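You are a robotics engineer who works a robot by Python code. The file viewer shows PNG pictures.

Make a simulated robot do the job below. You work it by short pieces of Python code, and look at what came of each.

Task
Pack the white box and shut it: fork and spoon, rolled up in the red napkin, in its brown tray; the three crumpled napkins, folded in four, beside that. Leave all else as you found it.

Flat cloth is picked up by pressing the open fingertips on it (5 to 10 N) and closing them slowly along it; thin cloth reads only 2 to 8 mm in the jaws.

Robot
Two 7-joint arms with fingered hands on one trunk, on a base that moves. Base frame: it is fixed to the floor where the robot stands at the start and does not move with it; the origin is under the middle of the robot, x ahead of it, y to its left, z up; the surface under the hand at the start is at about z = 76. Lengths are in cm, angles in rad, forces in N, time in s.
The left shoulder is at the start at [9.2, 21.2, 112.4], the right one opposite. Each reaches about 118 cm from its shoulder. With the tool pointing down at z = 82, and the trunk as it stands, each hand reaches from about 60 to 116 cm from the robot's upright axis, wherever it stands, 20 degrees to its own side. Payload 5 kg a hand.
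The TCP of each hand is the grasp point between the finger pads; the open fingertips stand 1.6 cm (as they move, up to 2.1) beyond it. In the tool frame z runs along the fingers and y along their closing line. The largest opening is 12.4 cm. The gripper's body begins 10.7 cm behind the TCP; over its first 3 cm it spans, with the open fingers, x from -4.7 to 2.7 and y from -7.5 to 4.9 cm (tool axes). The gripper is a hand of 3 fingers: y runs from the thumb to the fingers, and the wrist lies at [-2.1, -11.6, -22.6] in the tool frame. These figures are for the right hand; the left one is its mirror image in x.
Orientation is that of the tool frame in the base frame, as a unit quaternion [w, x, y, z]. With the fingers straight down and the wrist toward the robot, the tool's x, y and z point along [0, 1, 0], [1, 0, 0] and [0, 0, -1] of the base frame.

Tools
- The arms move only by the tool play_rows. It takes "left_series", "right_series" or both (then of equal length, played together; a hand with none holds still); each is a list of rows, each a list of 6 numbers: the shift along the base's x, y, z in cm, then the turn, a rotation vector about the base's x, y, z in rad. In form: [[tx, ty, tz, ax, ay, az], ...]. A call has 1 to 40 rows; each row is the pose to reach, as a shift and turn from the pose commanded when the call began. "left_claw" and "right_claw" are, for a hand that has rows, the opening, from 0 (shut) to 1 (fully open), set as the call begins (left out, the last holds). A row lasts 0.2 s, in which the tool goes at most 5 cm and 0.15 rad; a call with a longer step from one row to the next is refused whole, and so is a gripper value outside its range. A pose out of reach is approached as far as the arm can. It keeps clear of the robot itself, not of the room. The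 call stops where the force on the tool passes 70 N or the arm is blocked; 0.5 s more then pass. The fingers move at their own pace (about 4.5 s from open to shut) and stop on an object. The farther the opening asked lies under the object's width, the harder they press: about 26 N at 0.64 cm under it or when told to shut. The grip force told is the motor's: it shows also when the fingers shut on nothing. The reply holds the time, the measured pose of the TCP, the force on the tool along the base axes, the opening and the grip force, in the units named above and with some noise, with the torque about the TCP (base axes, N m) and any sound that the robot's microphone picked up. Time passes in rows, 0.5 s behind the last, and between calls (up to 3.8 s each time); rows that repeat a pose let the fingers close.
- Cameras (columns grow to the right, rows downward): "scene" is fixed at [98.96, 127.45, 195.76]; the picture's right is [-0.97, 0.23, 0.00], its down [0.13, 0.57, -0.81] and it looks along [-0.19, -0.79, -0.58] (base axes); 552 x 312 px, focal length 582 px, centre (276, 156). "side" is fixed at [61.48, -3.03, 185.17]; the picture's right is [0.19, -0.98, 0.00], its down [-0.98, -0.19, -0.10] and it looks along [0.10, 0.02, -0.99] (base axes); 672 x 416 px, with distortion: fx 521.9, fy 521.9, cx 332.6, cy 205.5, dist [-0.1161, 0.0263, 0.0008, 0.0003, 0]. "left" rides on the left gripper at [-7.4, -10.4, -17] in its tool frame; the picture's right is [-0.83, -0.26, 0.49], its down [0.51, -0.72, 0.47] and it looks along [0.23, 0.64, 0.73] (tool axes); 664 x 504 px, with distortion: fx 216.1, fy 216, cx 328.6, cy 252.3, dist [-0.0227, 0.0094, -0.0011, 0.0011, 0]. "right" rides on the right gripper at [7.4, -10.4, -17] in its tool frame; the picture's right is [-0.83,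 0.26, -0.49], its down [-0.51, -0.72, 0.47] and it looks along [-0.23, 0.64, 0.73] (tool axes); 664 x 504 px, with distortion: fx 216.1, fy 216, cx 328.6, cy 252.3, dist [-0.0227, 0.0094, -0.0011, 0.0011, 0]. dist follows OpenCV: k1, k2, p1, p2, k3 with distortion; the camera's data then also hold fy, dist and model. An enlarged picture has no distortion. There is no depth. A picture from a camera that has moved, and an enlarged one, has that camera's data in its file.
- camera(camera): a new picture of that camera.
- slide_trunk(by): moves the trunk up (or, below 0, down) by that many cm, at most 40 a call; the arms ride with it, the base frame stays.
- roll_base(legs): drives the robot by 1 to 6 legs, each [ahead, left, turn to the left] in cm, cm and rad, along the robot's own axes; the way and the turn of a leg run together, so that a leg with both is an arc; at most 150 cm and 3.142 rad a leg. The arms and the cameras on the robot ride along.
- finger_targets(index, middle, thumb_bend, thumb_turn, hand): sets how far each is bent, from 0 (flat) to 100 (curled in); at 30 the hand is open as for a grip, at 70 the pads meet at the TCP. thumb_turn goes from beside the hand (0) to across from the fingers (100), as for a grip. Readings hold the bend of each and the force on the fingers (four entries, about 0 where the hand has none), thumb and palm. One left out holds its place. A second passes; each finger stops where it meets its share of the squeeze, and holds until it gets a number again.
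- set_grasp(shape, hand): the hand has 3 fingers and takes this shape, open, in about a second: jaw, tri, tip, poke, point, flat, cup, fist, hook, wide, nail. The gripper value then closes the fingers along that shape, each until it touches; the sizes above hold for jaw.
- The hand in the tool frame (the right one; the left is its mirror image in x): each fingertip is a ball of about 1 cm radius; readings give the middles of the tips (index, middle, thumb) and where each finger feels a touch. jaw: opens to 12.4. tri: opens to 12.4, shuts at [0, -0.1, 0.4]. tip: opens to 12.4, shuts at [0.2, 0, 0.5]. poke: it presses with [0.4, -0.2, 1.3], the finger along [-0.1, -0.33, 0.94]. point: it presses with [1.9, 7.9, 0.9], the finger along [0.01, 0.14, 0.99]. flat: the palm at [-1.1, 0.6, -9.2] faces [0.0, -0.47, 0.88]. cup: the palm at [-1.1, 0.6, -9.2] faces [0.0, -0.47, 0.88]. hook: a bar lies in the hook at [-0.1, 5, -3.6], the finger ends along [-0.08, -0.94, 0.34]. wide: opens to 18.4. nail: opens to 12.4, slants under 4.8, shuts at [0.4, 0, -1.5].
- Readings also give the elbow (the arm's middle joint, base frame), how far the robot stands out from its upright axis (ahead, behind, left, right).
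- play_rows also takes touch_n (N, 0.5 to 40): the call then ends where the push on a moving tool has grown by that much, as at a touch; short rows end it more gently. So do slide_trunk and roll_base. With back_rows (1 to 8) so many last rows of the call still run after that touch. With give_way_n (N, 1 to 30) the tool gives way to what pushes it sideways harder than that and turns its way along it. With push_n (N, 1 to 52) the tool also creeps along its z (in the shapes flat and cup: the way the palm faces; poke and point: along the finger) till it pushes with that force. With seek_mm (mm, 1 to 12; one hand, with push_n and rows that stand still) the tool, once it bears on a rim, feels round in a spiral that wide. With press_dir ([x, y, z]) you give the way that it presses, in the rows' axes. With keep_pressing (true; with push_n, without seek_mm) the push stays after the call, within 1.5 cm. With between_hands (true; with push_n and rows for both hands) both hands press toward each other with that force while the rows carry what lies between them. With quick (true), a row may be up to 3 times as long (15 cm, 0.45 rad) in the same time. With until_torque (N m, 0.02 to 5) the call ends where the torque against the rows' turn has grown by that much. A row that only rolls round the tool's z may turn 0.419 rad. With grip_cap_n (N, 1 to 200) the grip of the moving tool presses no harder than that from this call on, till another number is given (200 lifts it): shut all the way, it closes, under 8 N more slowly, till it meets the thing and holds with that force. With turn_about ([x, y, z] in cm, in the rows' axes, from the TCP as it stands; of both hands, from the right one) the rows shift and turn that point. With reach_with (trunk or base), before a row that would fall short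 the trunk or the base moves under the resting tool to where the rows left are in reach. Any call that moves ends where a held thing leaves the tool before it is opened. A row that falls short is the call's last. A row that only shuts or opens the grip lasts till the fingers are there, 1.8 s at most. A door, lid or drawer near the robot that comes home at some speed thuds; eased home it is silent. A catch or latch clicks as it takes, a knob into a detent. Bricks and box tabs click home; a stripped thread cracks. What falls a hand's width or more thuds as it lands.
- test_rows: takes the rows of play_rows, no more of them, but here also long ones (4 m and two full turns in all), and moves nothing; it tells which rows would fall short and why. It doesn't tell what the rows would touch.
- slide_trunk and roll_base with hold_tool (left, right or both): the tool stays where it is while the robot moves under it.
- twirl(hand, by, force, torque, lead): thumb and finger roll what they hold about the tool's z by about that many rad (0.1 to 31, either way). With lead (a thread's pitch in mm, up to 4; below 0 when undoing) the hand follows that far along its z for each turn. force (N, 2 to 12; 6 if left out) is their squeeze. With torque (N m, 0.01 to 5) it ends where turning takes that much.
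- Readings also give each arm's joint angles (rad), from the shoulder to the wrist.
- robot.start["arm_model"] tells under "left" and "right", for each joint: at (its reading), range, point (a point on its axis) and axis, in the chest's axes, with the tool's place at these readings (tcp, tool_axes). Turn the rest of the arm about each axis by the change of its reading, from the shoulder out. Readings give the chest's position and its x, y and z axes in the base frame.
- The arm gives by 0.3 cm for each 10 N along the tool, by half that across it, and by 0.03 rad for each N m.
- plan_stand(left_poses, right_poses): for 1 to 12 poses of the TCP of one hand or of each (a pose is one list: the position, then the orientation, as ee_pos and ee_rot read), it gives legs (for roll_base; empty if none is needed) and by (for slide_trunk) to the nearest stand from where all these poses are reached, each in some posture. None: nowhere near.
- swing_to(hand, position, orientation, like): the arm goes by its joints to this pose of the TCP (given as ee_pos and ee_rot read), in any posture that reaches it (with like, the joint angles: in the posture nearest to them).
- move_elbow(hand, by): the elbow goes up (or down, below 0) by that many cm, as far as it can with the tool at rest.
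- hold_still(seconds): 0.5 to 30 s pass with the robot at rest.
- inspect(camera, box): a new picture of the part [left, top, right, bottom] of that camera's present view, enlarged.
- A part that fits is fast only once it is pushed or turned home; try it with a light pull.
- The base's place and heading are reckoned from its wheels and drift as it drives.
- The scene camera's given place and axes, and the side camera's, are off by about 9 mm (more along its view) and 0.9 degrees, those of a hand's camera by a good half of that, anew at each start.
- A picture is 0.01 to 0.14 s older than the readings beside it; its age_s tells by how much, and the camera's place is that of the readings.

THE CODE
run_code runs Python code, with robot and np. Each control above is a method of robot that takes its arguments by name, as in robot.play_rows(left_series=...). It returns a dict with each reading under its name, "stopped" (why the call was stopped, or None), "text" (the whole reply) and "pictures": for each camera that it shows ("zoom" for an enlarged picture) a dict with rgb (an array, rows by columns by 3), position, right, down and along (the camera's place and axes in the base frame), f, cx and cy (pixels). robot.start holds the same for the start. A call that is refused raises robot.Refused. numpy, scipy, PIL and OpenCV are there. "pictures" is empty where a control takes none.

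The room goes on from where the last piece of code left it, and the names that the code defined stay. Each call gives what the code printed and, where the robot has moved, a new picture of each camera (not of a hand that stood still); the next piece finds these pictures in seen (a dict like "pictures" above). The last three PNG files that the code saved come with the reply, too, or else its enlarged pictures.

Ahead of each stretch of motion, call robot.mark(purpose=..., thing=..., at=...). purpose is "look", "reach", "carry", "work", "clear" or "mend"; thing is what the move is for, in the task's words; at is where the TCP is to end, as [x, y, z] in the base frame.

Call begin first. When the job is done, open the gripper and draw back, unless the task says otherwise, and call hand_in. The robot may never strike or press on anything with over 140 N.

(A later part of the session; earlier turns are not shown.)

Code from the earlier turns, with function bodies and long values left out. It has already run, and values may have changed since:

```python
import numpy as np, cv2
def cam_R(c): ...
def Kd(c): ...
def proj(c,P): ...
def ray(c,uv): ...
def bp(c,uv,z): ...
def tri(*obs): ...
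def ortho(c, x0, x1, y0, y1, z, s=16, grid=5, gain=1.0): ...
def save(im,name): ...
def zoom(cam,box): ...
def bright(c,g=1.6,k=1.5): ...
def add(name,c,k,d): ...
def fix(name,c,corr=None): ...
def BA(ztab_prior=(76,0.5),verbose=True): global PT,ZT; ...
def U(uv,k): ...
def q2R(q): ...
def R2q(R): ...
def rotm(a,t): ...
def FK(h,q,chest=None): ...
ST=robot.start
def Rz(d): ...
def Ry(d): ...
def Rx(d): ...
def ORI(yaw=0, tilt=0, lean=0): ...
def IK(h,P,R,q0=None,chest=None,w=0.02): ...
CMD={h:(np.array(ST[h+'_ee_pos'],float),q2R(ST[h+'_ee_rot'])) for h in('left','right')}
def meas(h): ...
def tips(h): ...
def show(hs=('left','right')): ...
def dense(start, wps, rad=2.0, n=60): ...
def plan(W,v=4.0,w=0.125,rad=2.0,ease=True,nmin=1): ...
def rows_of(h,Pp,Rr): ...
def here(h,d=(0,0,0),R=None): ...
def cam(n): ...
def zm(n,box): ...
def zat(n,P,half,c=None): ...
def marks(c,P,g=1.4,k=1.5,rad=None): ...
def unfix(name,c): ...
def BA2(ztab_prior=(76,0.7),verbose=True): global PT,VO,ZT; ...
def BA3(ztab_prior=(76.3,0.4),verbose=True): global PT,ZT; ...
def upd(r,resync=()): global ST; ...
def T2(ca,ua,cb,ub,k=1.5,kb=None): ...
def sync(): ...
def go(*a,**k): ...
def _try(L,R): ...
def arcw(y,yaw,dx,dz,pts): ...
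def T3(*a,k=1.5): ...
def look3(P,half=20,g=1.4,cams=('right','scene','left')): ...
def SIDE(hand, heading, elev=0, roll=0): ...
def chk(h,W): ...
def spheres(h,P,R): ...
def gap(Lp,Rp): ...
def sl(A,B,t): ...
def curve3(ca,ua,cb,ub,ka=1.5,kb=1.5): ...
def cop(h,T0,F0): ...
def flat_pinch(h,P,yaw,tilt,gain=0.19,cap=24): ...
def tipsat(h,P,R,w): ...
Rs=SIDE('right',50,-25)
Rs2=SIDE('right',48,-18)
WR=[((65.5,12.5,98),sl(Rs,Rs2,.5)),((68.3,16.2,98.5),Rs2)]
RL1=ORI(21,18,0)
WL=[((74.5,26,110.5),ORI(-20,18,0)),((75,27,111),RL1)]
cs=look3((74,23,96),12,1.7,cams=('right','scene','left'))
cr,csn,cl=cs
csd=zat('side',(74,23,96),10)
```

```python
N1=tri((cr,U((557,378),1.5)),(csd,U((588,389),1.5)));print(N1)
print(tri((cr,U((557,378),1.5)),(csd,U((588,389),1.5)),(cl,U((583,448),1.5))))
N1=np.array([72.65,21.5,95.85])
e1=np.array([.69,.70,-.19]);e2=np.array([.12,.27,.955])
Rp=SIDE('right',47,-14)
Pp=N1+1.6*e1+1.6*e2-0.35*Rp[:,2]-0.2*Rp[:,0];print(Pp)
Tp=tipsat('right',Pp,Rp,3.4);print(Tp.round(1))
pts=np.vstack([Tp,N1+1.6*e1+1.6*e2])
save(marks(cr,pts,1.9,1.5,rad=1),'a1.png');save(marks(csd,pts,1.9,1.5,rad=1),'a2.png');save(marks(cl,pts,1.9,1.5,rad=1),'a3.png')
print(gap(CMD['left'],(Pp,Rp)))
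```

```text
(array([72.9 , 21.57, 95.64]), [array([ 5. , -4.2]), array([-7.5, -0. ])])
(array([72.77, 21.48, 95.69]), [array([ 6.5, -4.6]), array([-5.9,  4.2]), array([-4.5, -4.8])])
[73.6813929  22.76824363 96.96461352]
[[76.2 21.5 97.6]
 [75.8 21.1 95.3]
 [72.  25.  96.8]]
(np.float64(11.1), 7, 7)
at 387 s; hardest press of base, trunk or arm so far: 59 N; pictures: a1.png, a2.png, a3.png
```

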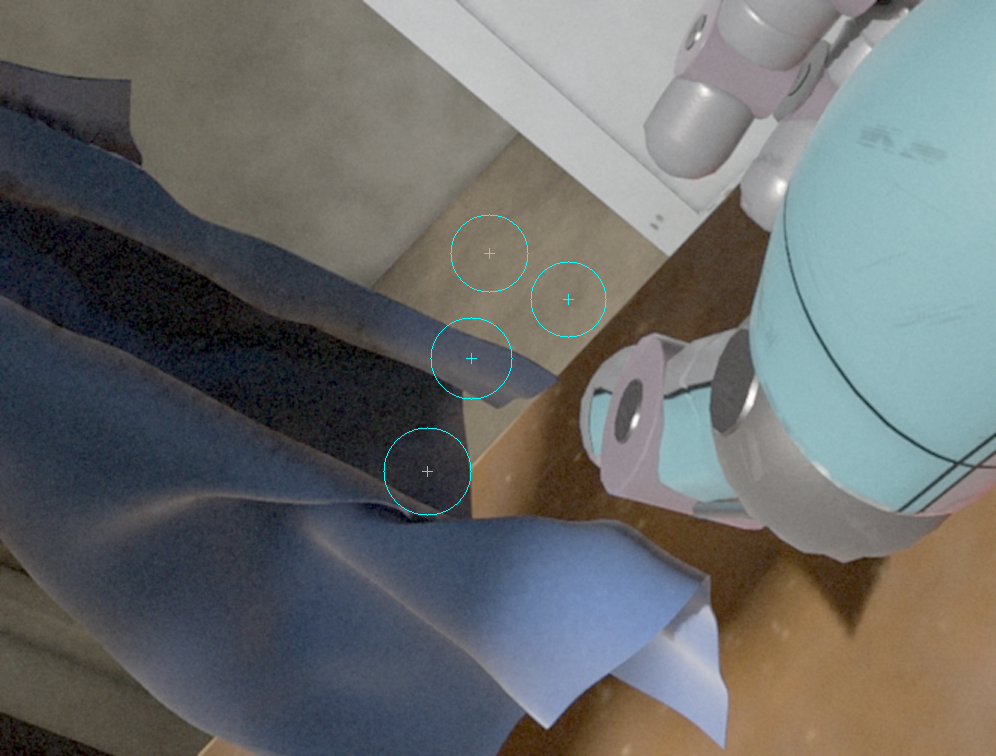

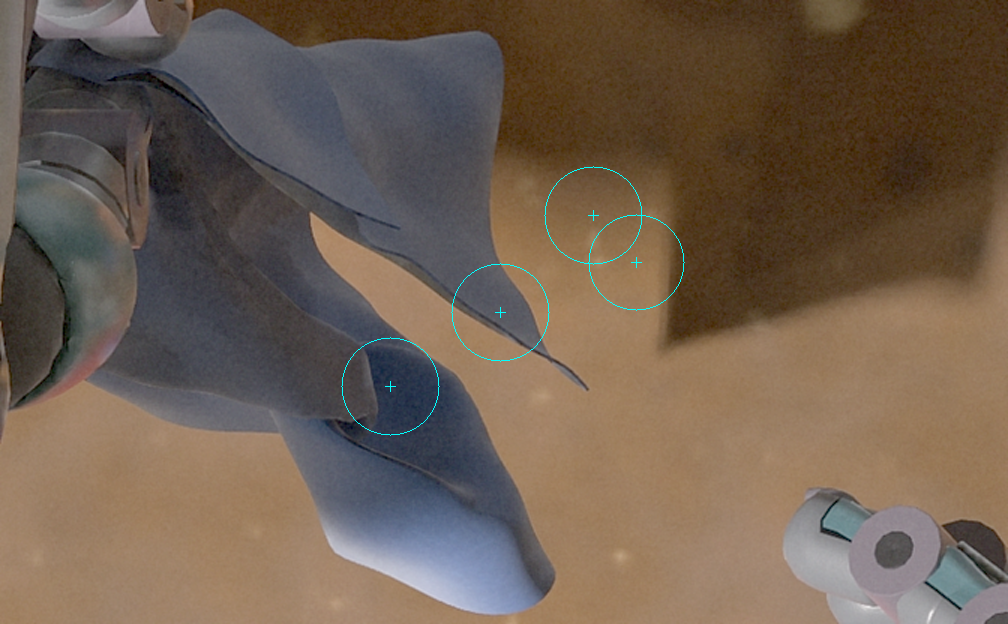

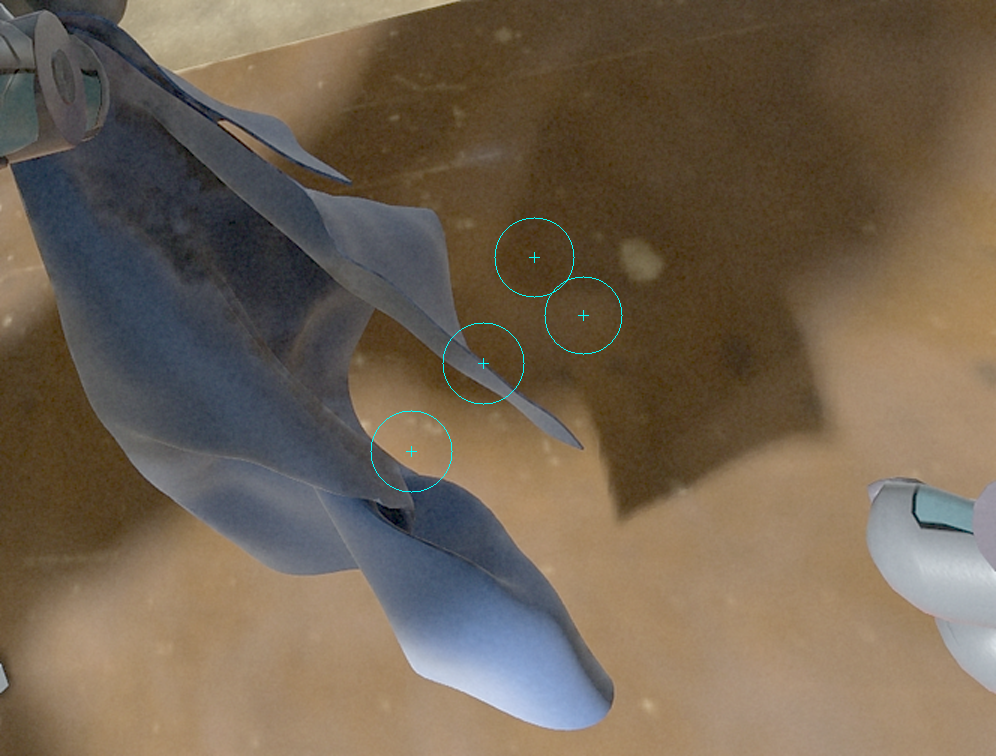

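```python
robot.mark(purpose='reach',thing='blue napkin corner',at=Pp.round(1).tolist())
Pp=Pp+np.array([.1,-.05,-.1])
go(R=[(Pp-3.5*Rp[:,2]+0.2*Rp[:,1],Rp),(Pp,Rp)],rc=2.7,v=2,rad=1,quiet=True)
cs=look3(Pp,6,1.8,cams=('right','side','left'))
```

```text
at 389 s; hardest press of base, trunk or arm so far: 59 N; pictures: scene, right, side, a1.png, a2.png, a3.png
```

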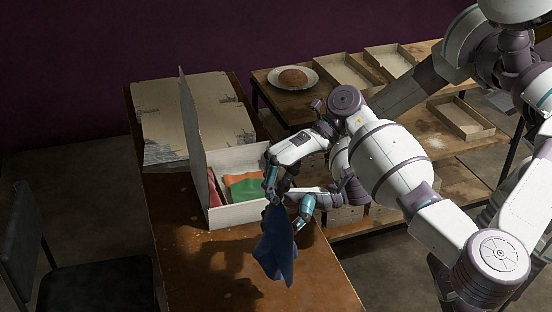

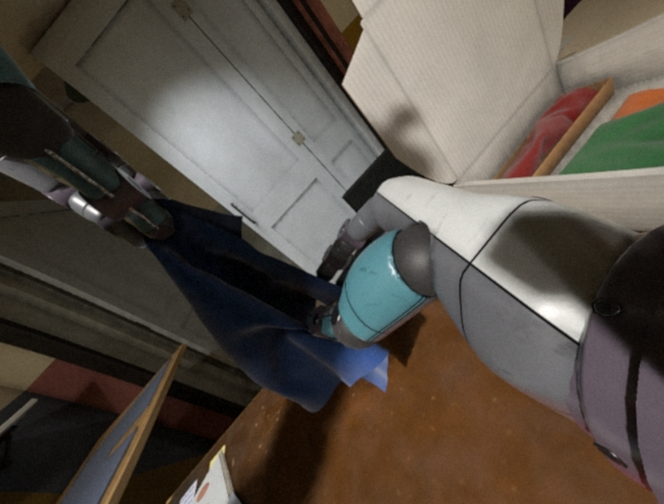

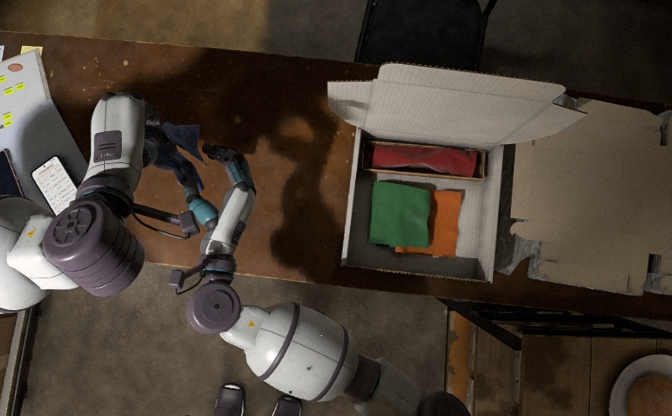

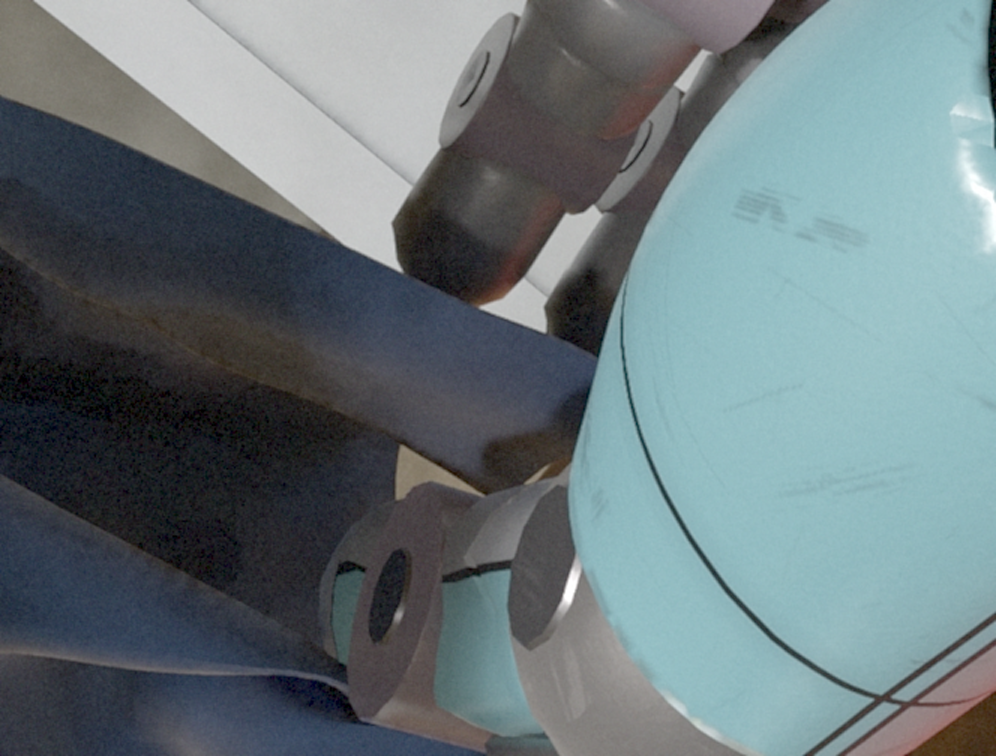

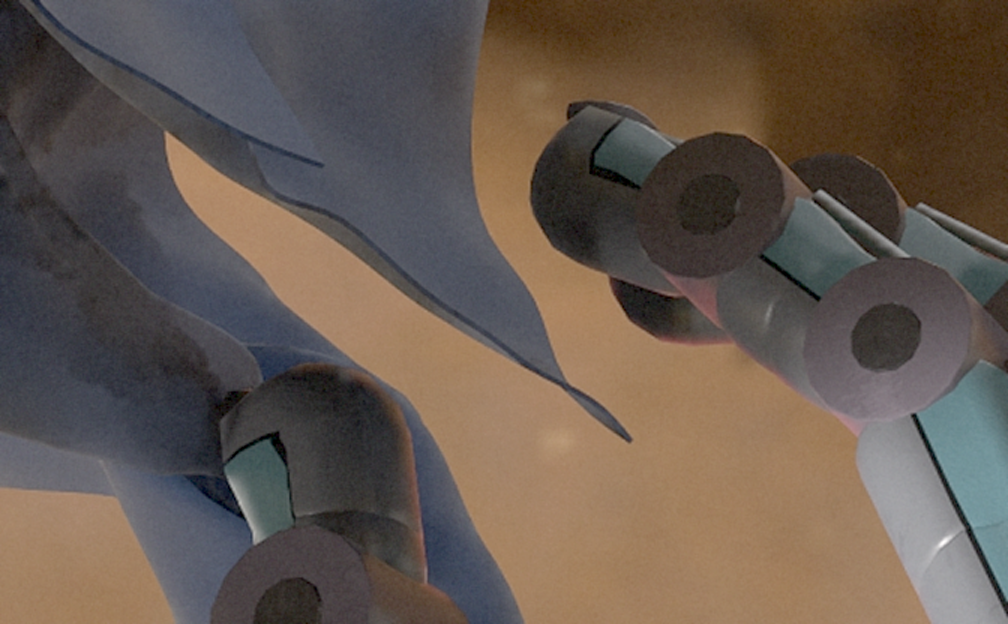

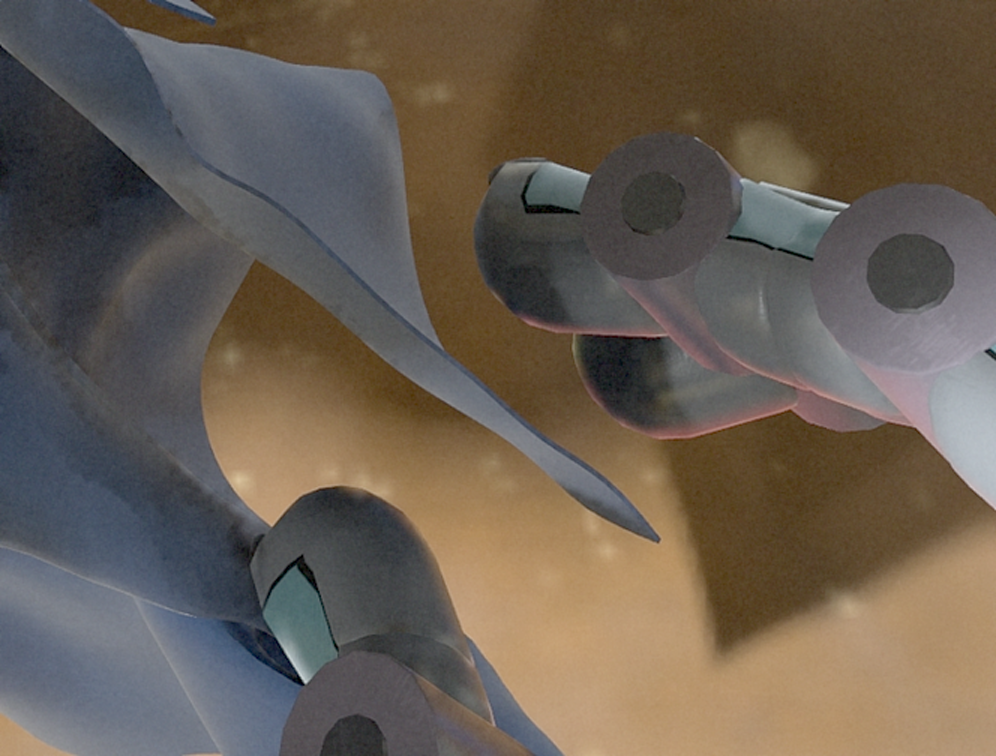

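```python
go(R=[here('right')],rc=0,nmin=1,hold=2,grip_cap_n=22)
cs=look3(Pp,6,1.8,cams=('right','side','left'))
```

```text
t 390.1 stopped None
right P [73.78, 22.68, 96.88] cmd [73.78 22.72 96.86] rerr [-0.  0. -0.] F [0.3, 0.3, -0.3] w 0.0 g 0.2 ff [0.0, 0.0, 0.1, 0.0, 0.0, 0.0] el [35.11, -26.51, 91.17]
  > right joints allow a turn about the tool's z of: [2.094, -5.934]
  > hardest press of base, trunk or arm so far: 59 N
  > stops so far: 1
at 391 s; hardest press of base, trunk or arm so far: 59 N; pictures: scene, right, side, a1.png, a2.png, a3.png
```

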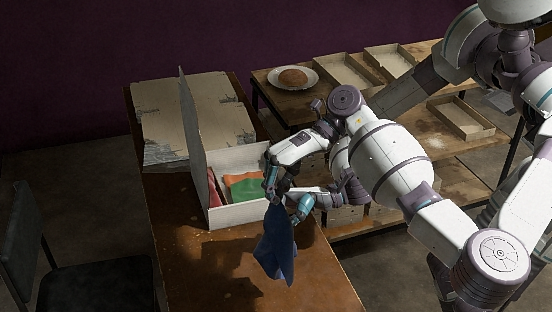

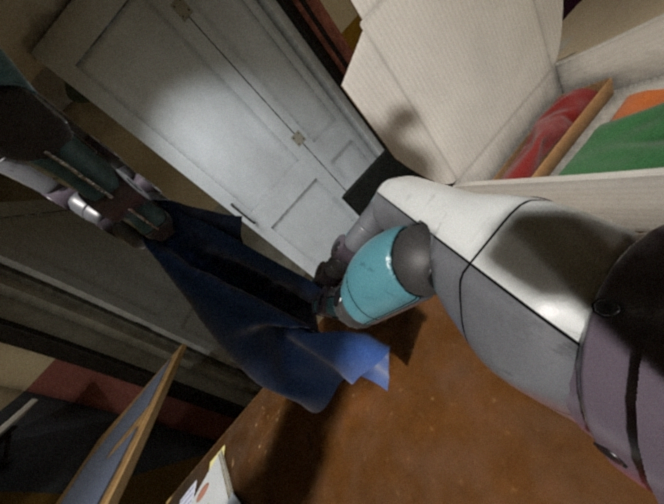

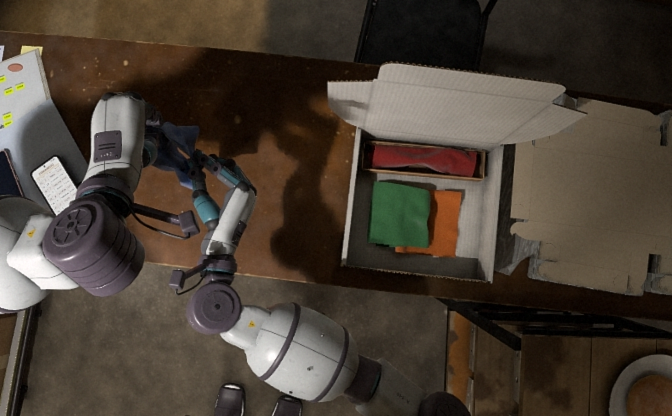

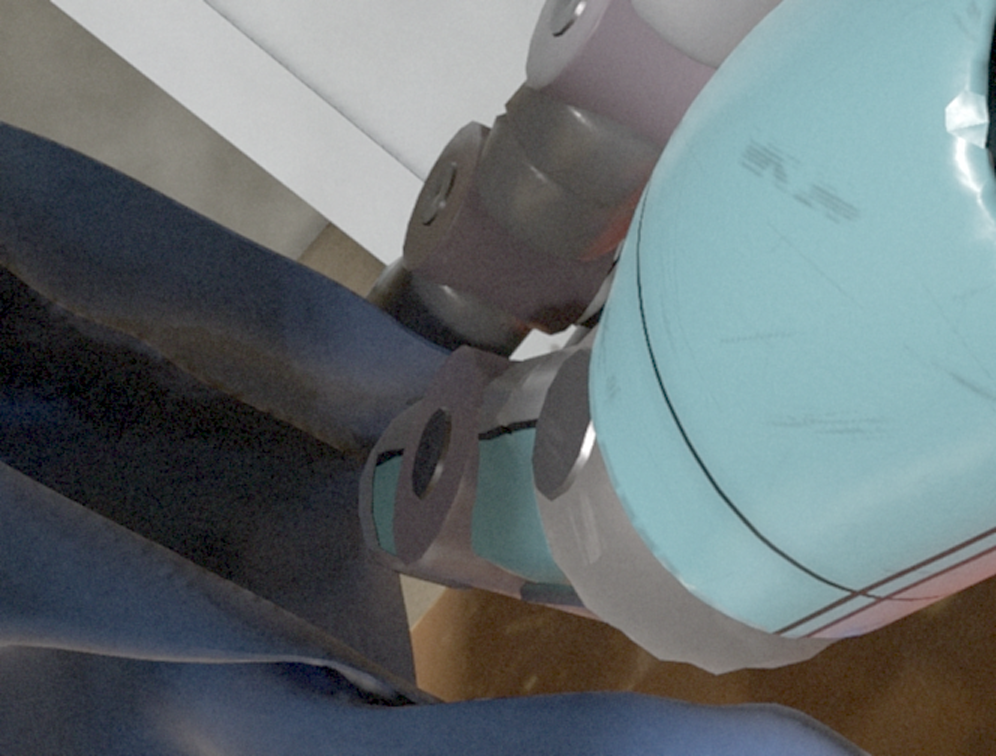

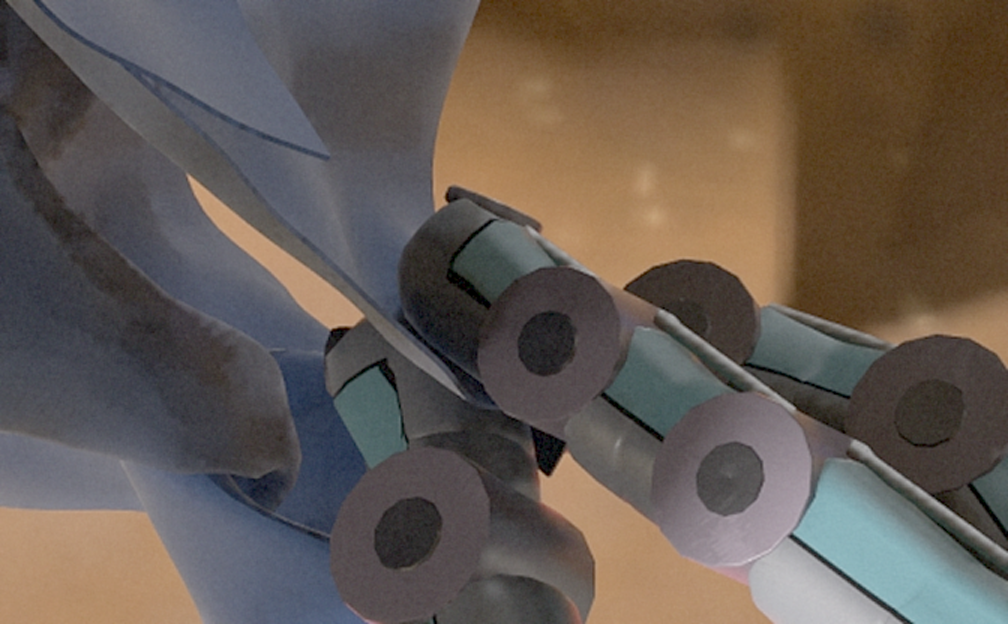

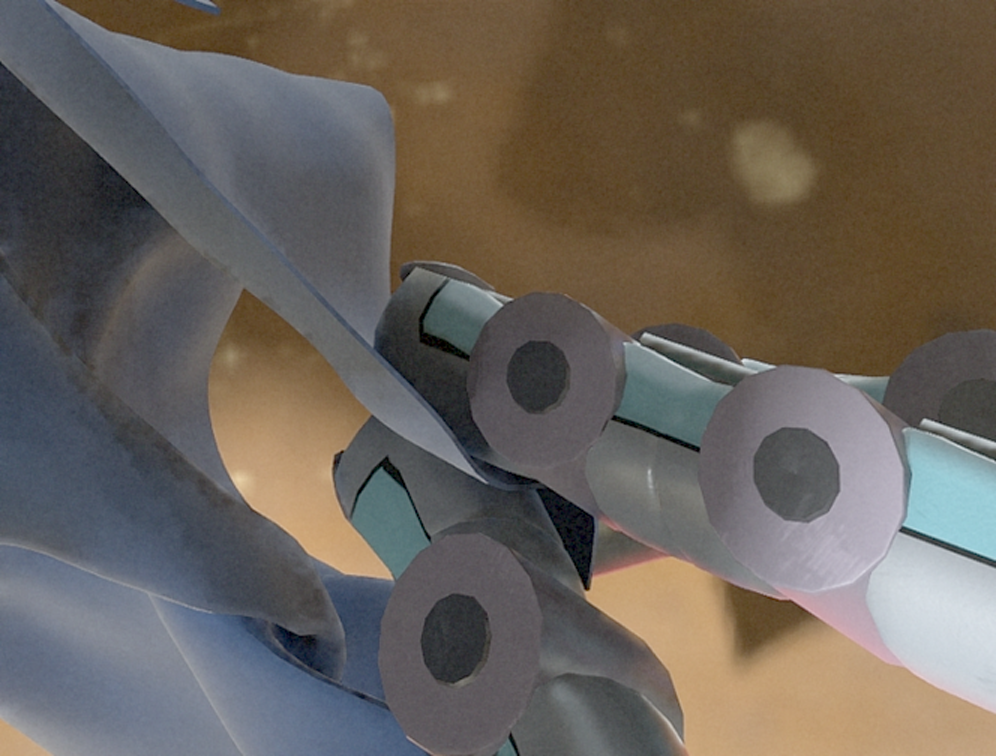

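```python
RR0=CMD['right'][1];RL0=CMD['left'][1]
RRf=ORI(-100,10);RLs=SIDE('left',-10,-25)
RRa=SIDE('right',42,-50)
RLa=ORI(-5,22,-15)
W1R=[((73,18,102),sl(RR0,RRa,.5)),((73,15.8,106.5),RRa)]
W1L=[((75,29,110),sl(RL0,RLa,.5)),((74,30,106),RLa)]
W2R=[((73.5,15.5,109),sl(RRa,RRf,.12)),((75,16.5,111),sl(RRa,RRf,.45)),((76,18.5,112),sl(RRa,RRf,.75)),((76.5,20,112),RRf)]
W2L=[((72.5,33.5,105.5),sl(RLa,RLs,.12)),((67.5,36,101),sl(RLa,RLs,.45)),((64,33,96),sl(RLa,RLs,.8)),((63,28,94),RLs)]
def gaps(WL,WR,n=4):
    pl=CMD['left'];pr=CMD['right'];out=[]
    for l,r in zip(WL,WR):
        for t in np.linspace(0,1,n+1)[1:]:
            A=(np.array(pl[0])*(1-t)+np.array(l[0])*t,sl(pl[1],l[1],t));B=(np.array(pr[0])*(1-t)+np.array(r[0])*t,sl(pr[1],r[1],t))
            out.append((float(gap(A,B)[0]),round(float(np.linalg.norm(A[0]-B[0])),1)))
        pl,pr=l,r
    return out
print(gaps(W1L+W2L,W1R+W2R,2))
chk('right',W1R+W2R);chk('left',W1L+W2L)
go(L=W1L+W2L,R=W1R+W2R,test=True)
```

```text
[(6.6, 13.5), (2.2, 13.7), (1.3, 13.2), (6.0, 14.2), (6.7, 16.2), (7.6, 18.4), (8.2, 20.4), (12.4, 23.2), (16.9, 23.5), (20.8, 24.7), (20.2, 24.0), (20.1, 23.9)]
right [ 73  18 102] [ 1.19  0.44 -1.01  2.14 -0.08 -1.54  2.26] 0.0 [[39.0, -27.0, 95.0], [50.0, 12.0, 112.0]]
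right [ 73.   15.8 106.5] [ 1.4   0.38 -0.99  2.1   0.2  -1.89  2.09] 0.0 [[45.0, -24.0, 101.0], [53.0, 14.0, 122.0]]
right [ 73.5  15.5 109. ] [ 1.62  0.39 -1.13  2.03  0.42 -2.01  2.28] 0.0 [[49.0, -25.0, 110.0], [55.0, 16.0, 126.0]]
right [ 75.   16.5 111. ] [ 2.13  0.28 -1.59  1.74  1.09 -2.01  2.71] 0.0 [[53.0, -19.0, 131.0], [62.0, 24.0, 131.0]]
right [ 76.   18.5 112. ] [ 2.33  0.06 -1.85  1.38  1.54 -2.01  2.77] 0.0 [[53.0, -9.0, 140.0], [70.0, 31.0, 133.0]]
right [ 76.5  20.  112. ] [ 2.44 -0.18 -2.2   1.03  1.97 -2.01  2.67] 0.0 [[50.0, 2.0, 143.0], [77.0, 35.0, 132.0]]
left [ 75  29 110] [ 1.52  0.89 -0.95  2.16  0.55 -1.45  1.21] 0.0 [[36.0, 68.0, 112.0], [56.0, 32.0, 127.0]]
left [ 74  30 106] [ 1.38  1.06 -0.93  2.15  0.67 -0.96  1.08] 0.0 [[29.0, 73.0, 112.0], [56.0, 40.0, 121.0]]
left [ 72.5  33.5 105.5] [ 1.25  1.14 -0.84  2.22  0.52 -0.94  1.31] 0.0 [[24.0, 75.0, 112.0], [53.0, 42.0, 119.0]]
left [ 67.5  36.  101. ] [ 0.85  1.12 -0.68  2.38 -0.   -1.14  1.96] 0.0 [[18.0, 75.0, 106.0], [44.0, 40.0, 111.0]]
left [64 33 96] [ 0.66  0.8  -0.7   2.4  -0.43 -1.52  2.31] 0.0 [[17.0, 66.0, 92.0], [40.0, 30.0, 104.0]]
left [63 28 94] [ 0.66  0.53 -0.77  2.33 -0.67 -1.72  2.44] 0.0 [[18.0, 55.0, 85.0], [40.0, 20.0, 102.0]]
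19 rows: every row is in reach
left fingertips at the last pose, as now bent (base frame): [[64.0, 28.2, 94.7], [62.8, 28.3, 92.5], [63.1, 26.8, 93.7]]
right fingertips at the last pose, as now bent (base frame): [[77.5, 19.4, 111.5], [75.0, 20.1, 111.5], [76.6, 20.8, 111.4]]
at 391 s; hardest press of base, trunk or arm so far: 59 N; pictures: scene, side
```

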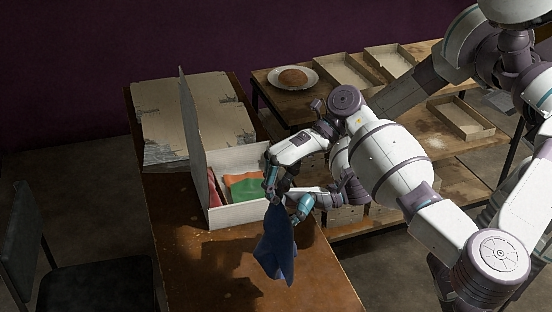

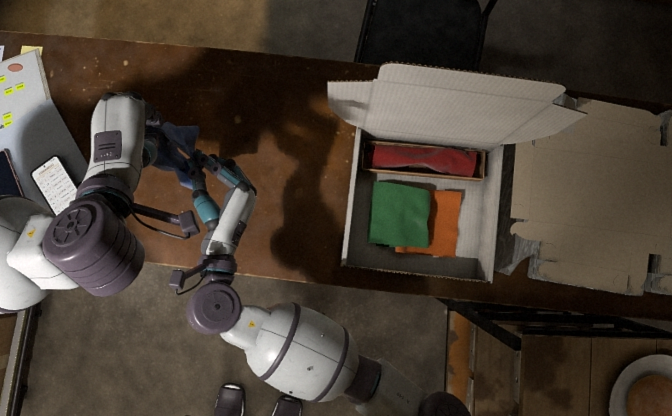

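```python
RRa=SIDE('right',48,-48)
RLa=ORI(-25,22,-18)
W1R=[((73,18.2,101.5),sl(RR0,RRa,.4)),((73,15.8,106.5),RRa)]
W1L=[((75,29,110.3),sl(RL0,RLa,.62)),((74,30,106),RLa)]
RRb=ORI(-62,14,5)
W2R=[((73.5,15.5,109),sl(RRa,RRb,.2)),((75,16.5,111),sl(RRa,RRb,.6)),((76,18,112),RRb)]
W2L=[((72.5,33.5,105.5),sl(RLa,RLs,.12)),((68,36,101.5),sl(RLa,RLs,.4)),((64.5,34,97),sl(RLa,RLs,.75))]
print(gaps(W1L+W2L,W1R+W2R,3))
chk('right',W1R+W2R);chk('left',W1L+W2L)
```

```text
[(9.1, 14.0), (7.3, 13.8), (8.2, 14.1), (8.1, 13.3), (9.9, 13.4), (10.7, 14.2), (12.0, 15.5), (13.4, 16.9), (14.8, 18.4), (13.4, 19.5), (13.0, 21.0), (13.6, 22.8), (13.9, 23.2), (15.3, 23.8), (17.5, 24.8)]
right [ 73.   18.2 101.5] [ 1.18  0.49 -1.04  2.14 -0.12 -1.41  2.33] 0.0 [[38.0, -29.0, 95.0], [50.0, 11.0, 110.0]]
right [ 73.   15.8 106.5] [ 1.39  0.45 -0.99  2.13  0.25 -1.76  2.06] 0.0 [[44.0, -27.0, 102.0], [53.0, 11.0, 122.0]]
right [ 73.5  15.5 109. ] [ 1.56  0.41 -1.08  2.06  0.37 -1.93  2.11] 0.0 [[48.0, -26.0, 108.0], [55.0, 14.0, 126.0]]
right [ 75.   16.5 111. ] [ 2.03  0.33 -1.5   1.84  0.83 -2.01  2.37] 0.0 [[53.0, -21.0, 127.0], [59.0, 23.0, 130.0]]
right [ 76  18 112] [ 2.3   0.11 -1.82  1.56  1.22 -2.01  2.4 ] 0.0 [[53.0, -11.0, 139.0], [65.0, 31.0, 131.0]]
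left [ 75.   29.  110.3] [ 1.28  0.86 -0.63  2.11  0.77 -1.24  0.81] 0.0 [[33.0, 68.0, 106.0], [58.0, 38.0, 127.0]]
left [ 74  30 106] [ 1.12  0.93 -0.52  1.99  1.21 -0.91  0.32] 0.0 [[28.0, 70.0, 104.0], [61.0, 46.0, 121.0]]
left [ 72.5  33.5 105.5] [ 0.92  0.98 -0.37  2.08  1.05 -0.82  0.56] 0.0 [[22.0, 72.0, 103.0], [57.0, 48.0, 118.0]]
left [ 68.   36.  101.5] [ 0.49  0.64  0.    2.3   0.5  -0.93  0.97] 0.0 [[12.0, 62.0, 88.0], [46.0, 46.0, 111.0]]
left [64.5 34.  97. ] [ 0.31  0.02  0.01  2.4  -0.22 -1.    1.25] 0.0 [[4.0, 34.0, 78.0], [40.0, 34.0, 104.0]]
at 391 s; hardest press of base, trunk or arm so far: 59 N; pictures: none, as the robot has not moved
```

```python
robot.mark(purpose='work',thing='blue napkin (open it out)',at=[76,18,112])
go(L=W1L,R=W1R,v=3,rad=2)
cs=look3((74,23,97),22,1.6,cams=('right','scene','left'))
```

```text
t 394.1 stopped None
left P [74.03, 30.05, 105.91] cmd [ 74.  30. 106.] rerr [0.001 0.001 0.003] F [0.3, -0.7, 0.3] w 0.0 g 24.1 ff [0.0, 0.0, 0.0, 0.0, 0.0, 0.1] el [27.81, 75.1, 116.91]
right P [72.96, 15.78, 106.45] cmd [ 73.   15.8 106.5] rerr [ 0.001 -0.005 -0.002] F [0.3, 0.5, -0.6] w 0.0 g 22.1 ff [0.0, 0.0, 0.0, 0.0, 0.0, 0.1] el [44.6, -28.2, 103.21]
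  > left joints allow a turn about the tool's z of: [3.316, -2.443]
  > right joints allow a turn about the tool's z of: [0.873, -6.283]
  > hardest press of base, trunk or arm so far: 59 N
  > stops so far: 1
at 395 s; hardest press of base, trunk or arm so far: 59 N; pictures: scene, right, left, side, a1.png, a2.png, a3.png
```

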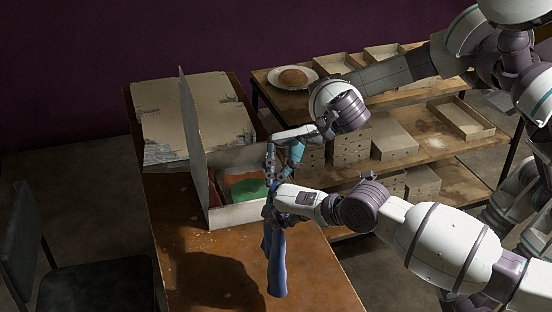

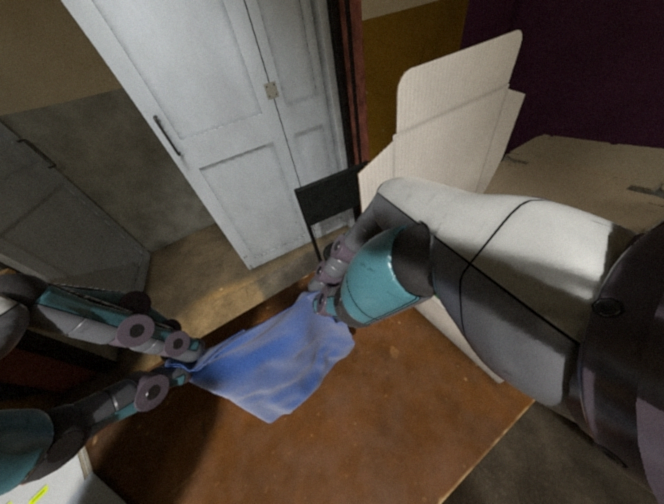

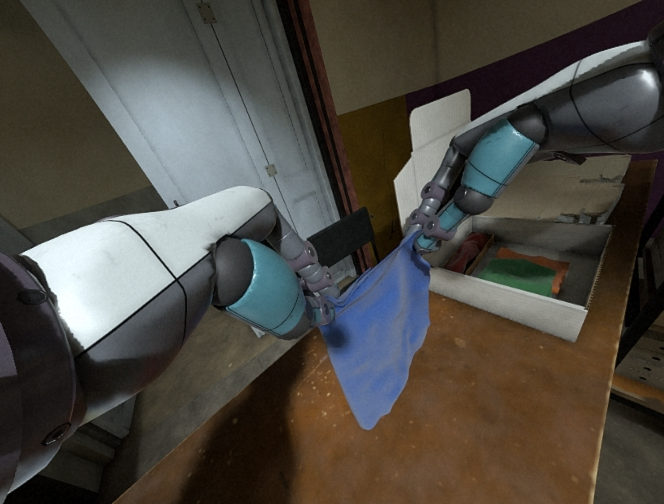

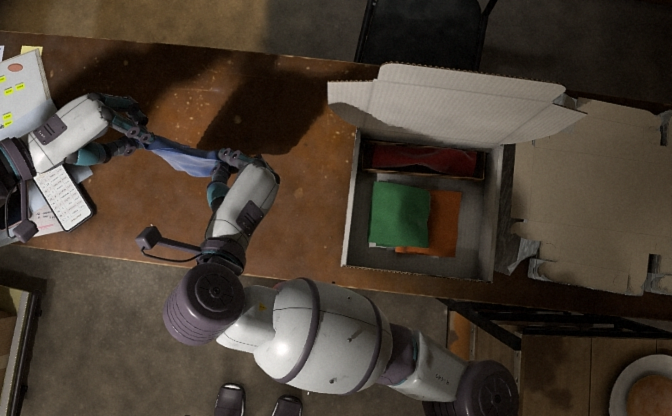

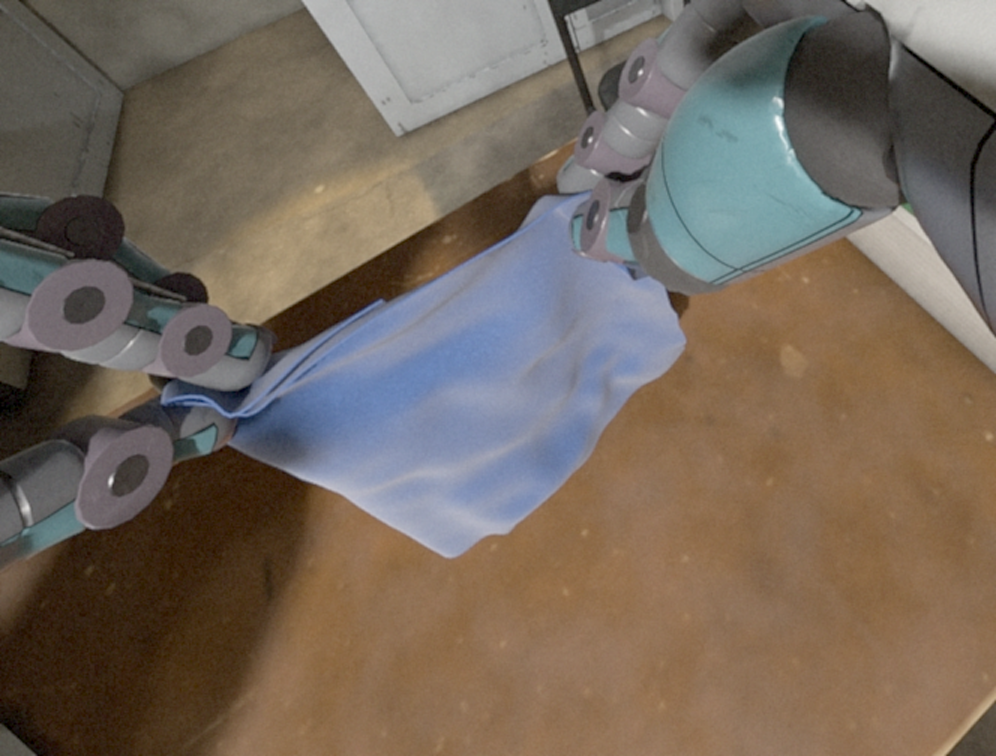

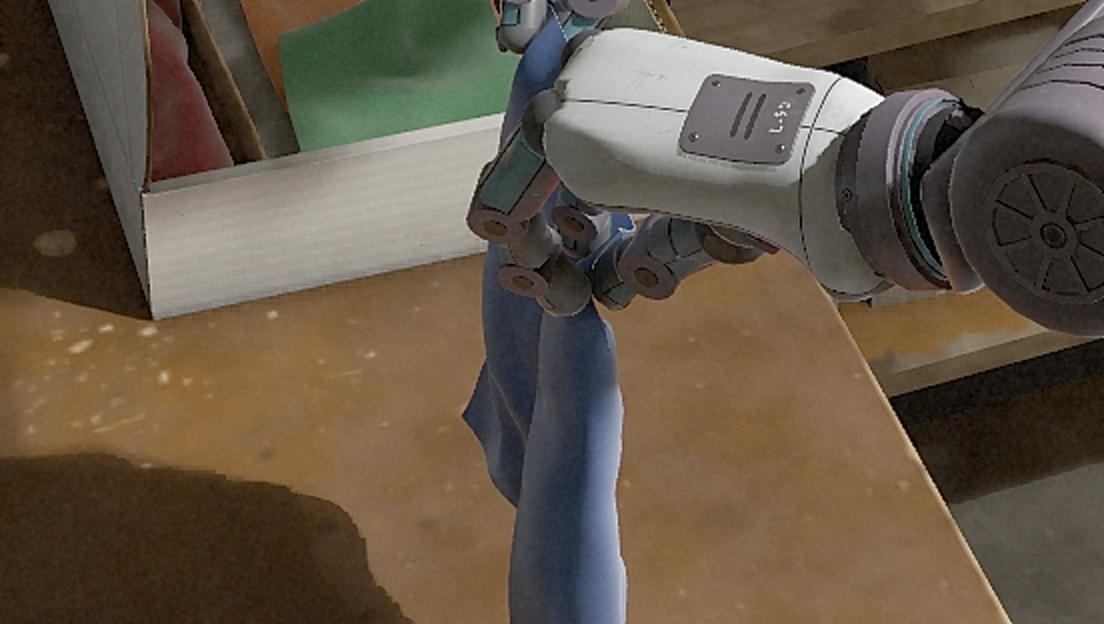

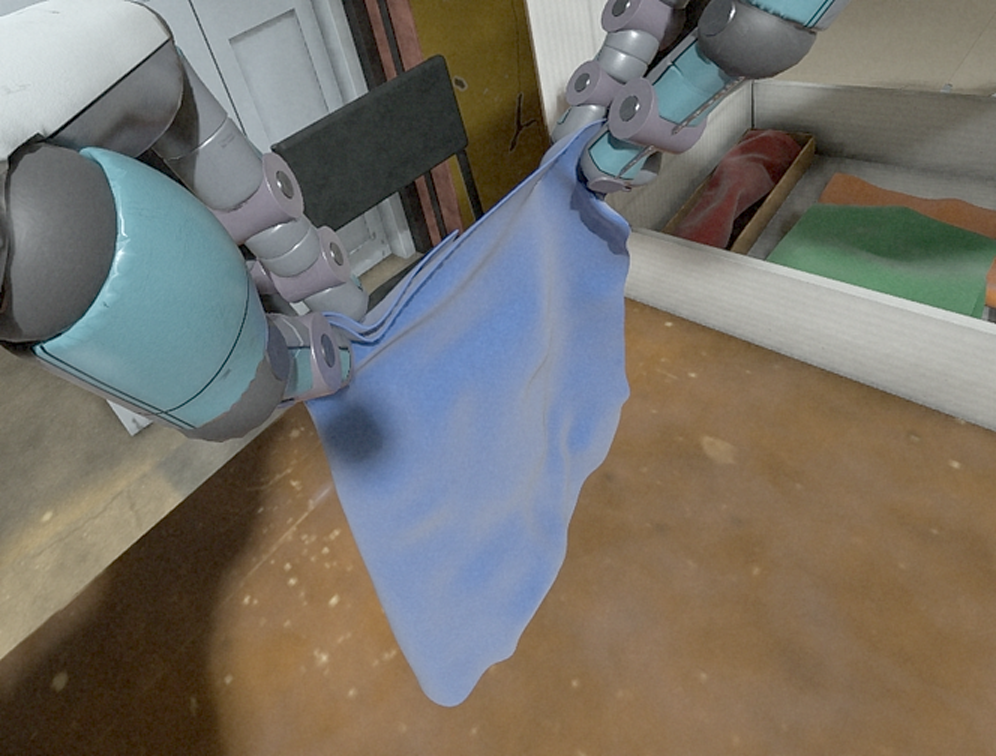

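```python
go(L=[((73.8,30.4,106.2),RLa)],lc=3.4,nmin=3,quiet=True)
go(L=W2L,R=W2R,lc=3.4,v=3,rad=2)
cs=look3((75,20,95),22,1.6,cams=('right','scene','left'))
```

```text
t 400.0 stopped None
left P [64.52, 34.04, 97.03] cmd [64.5 34.  97. ] rerr [-0.002 -0.006 -0.002] F [-0.8, -0.7, 0.5] w 3.58 g 0.1 ff [0.1, 0.0, 0.1, 0.0, 0.1, 0.0] el [15.09, 69.79, 96.49]
right P [75.99, 17.96, 112.0] cmd [ 76.  18. 112.] rerr [0.002 0.004 0.004] F [0.4, 0.3, -0.4] w 0.0 g 22.5 ff [0.0, 0.0, 0.0, 0.0, 0.1, 0.0] el [53.0, -11.39, 138.49]
  > left joints allow a turn about the tool's z of: [2.094, -1.396]
  > right joints allow a turn about the tool's z of: [1.047, -5.061]
  > hardest press of base, trunk or arm so far: 59 N
  > stops so far: 1
at 402 s; hardest press of base, trunk or arm so far: 59 N; pictures: scene, right, left, side, a1.png, a2.png, a3.png
```

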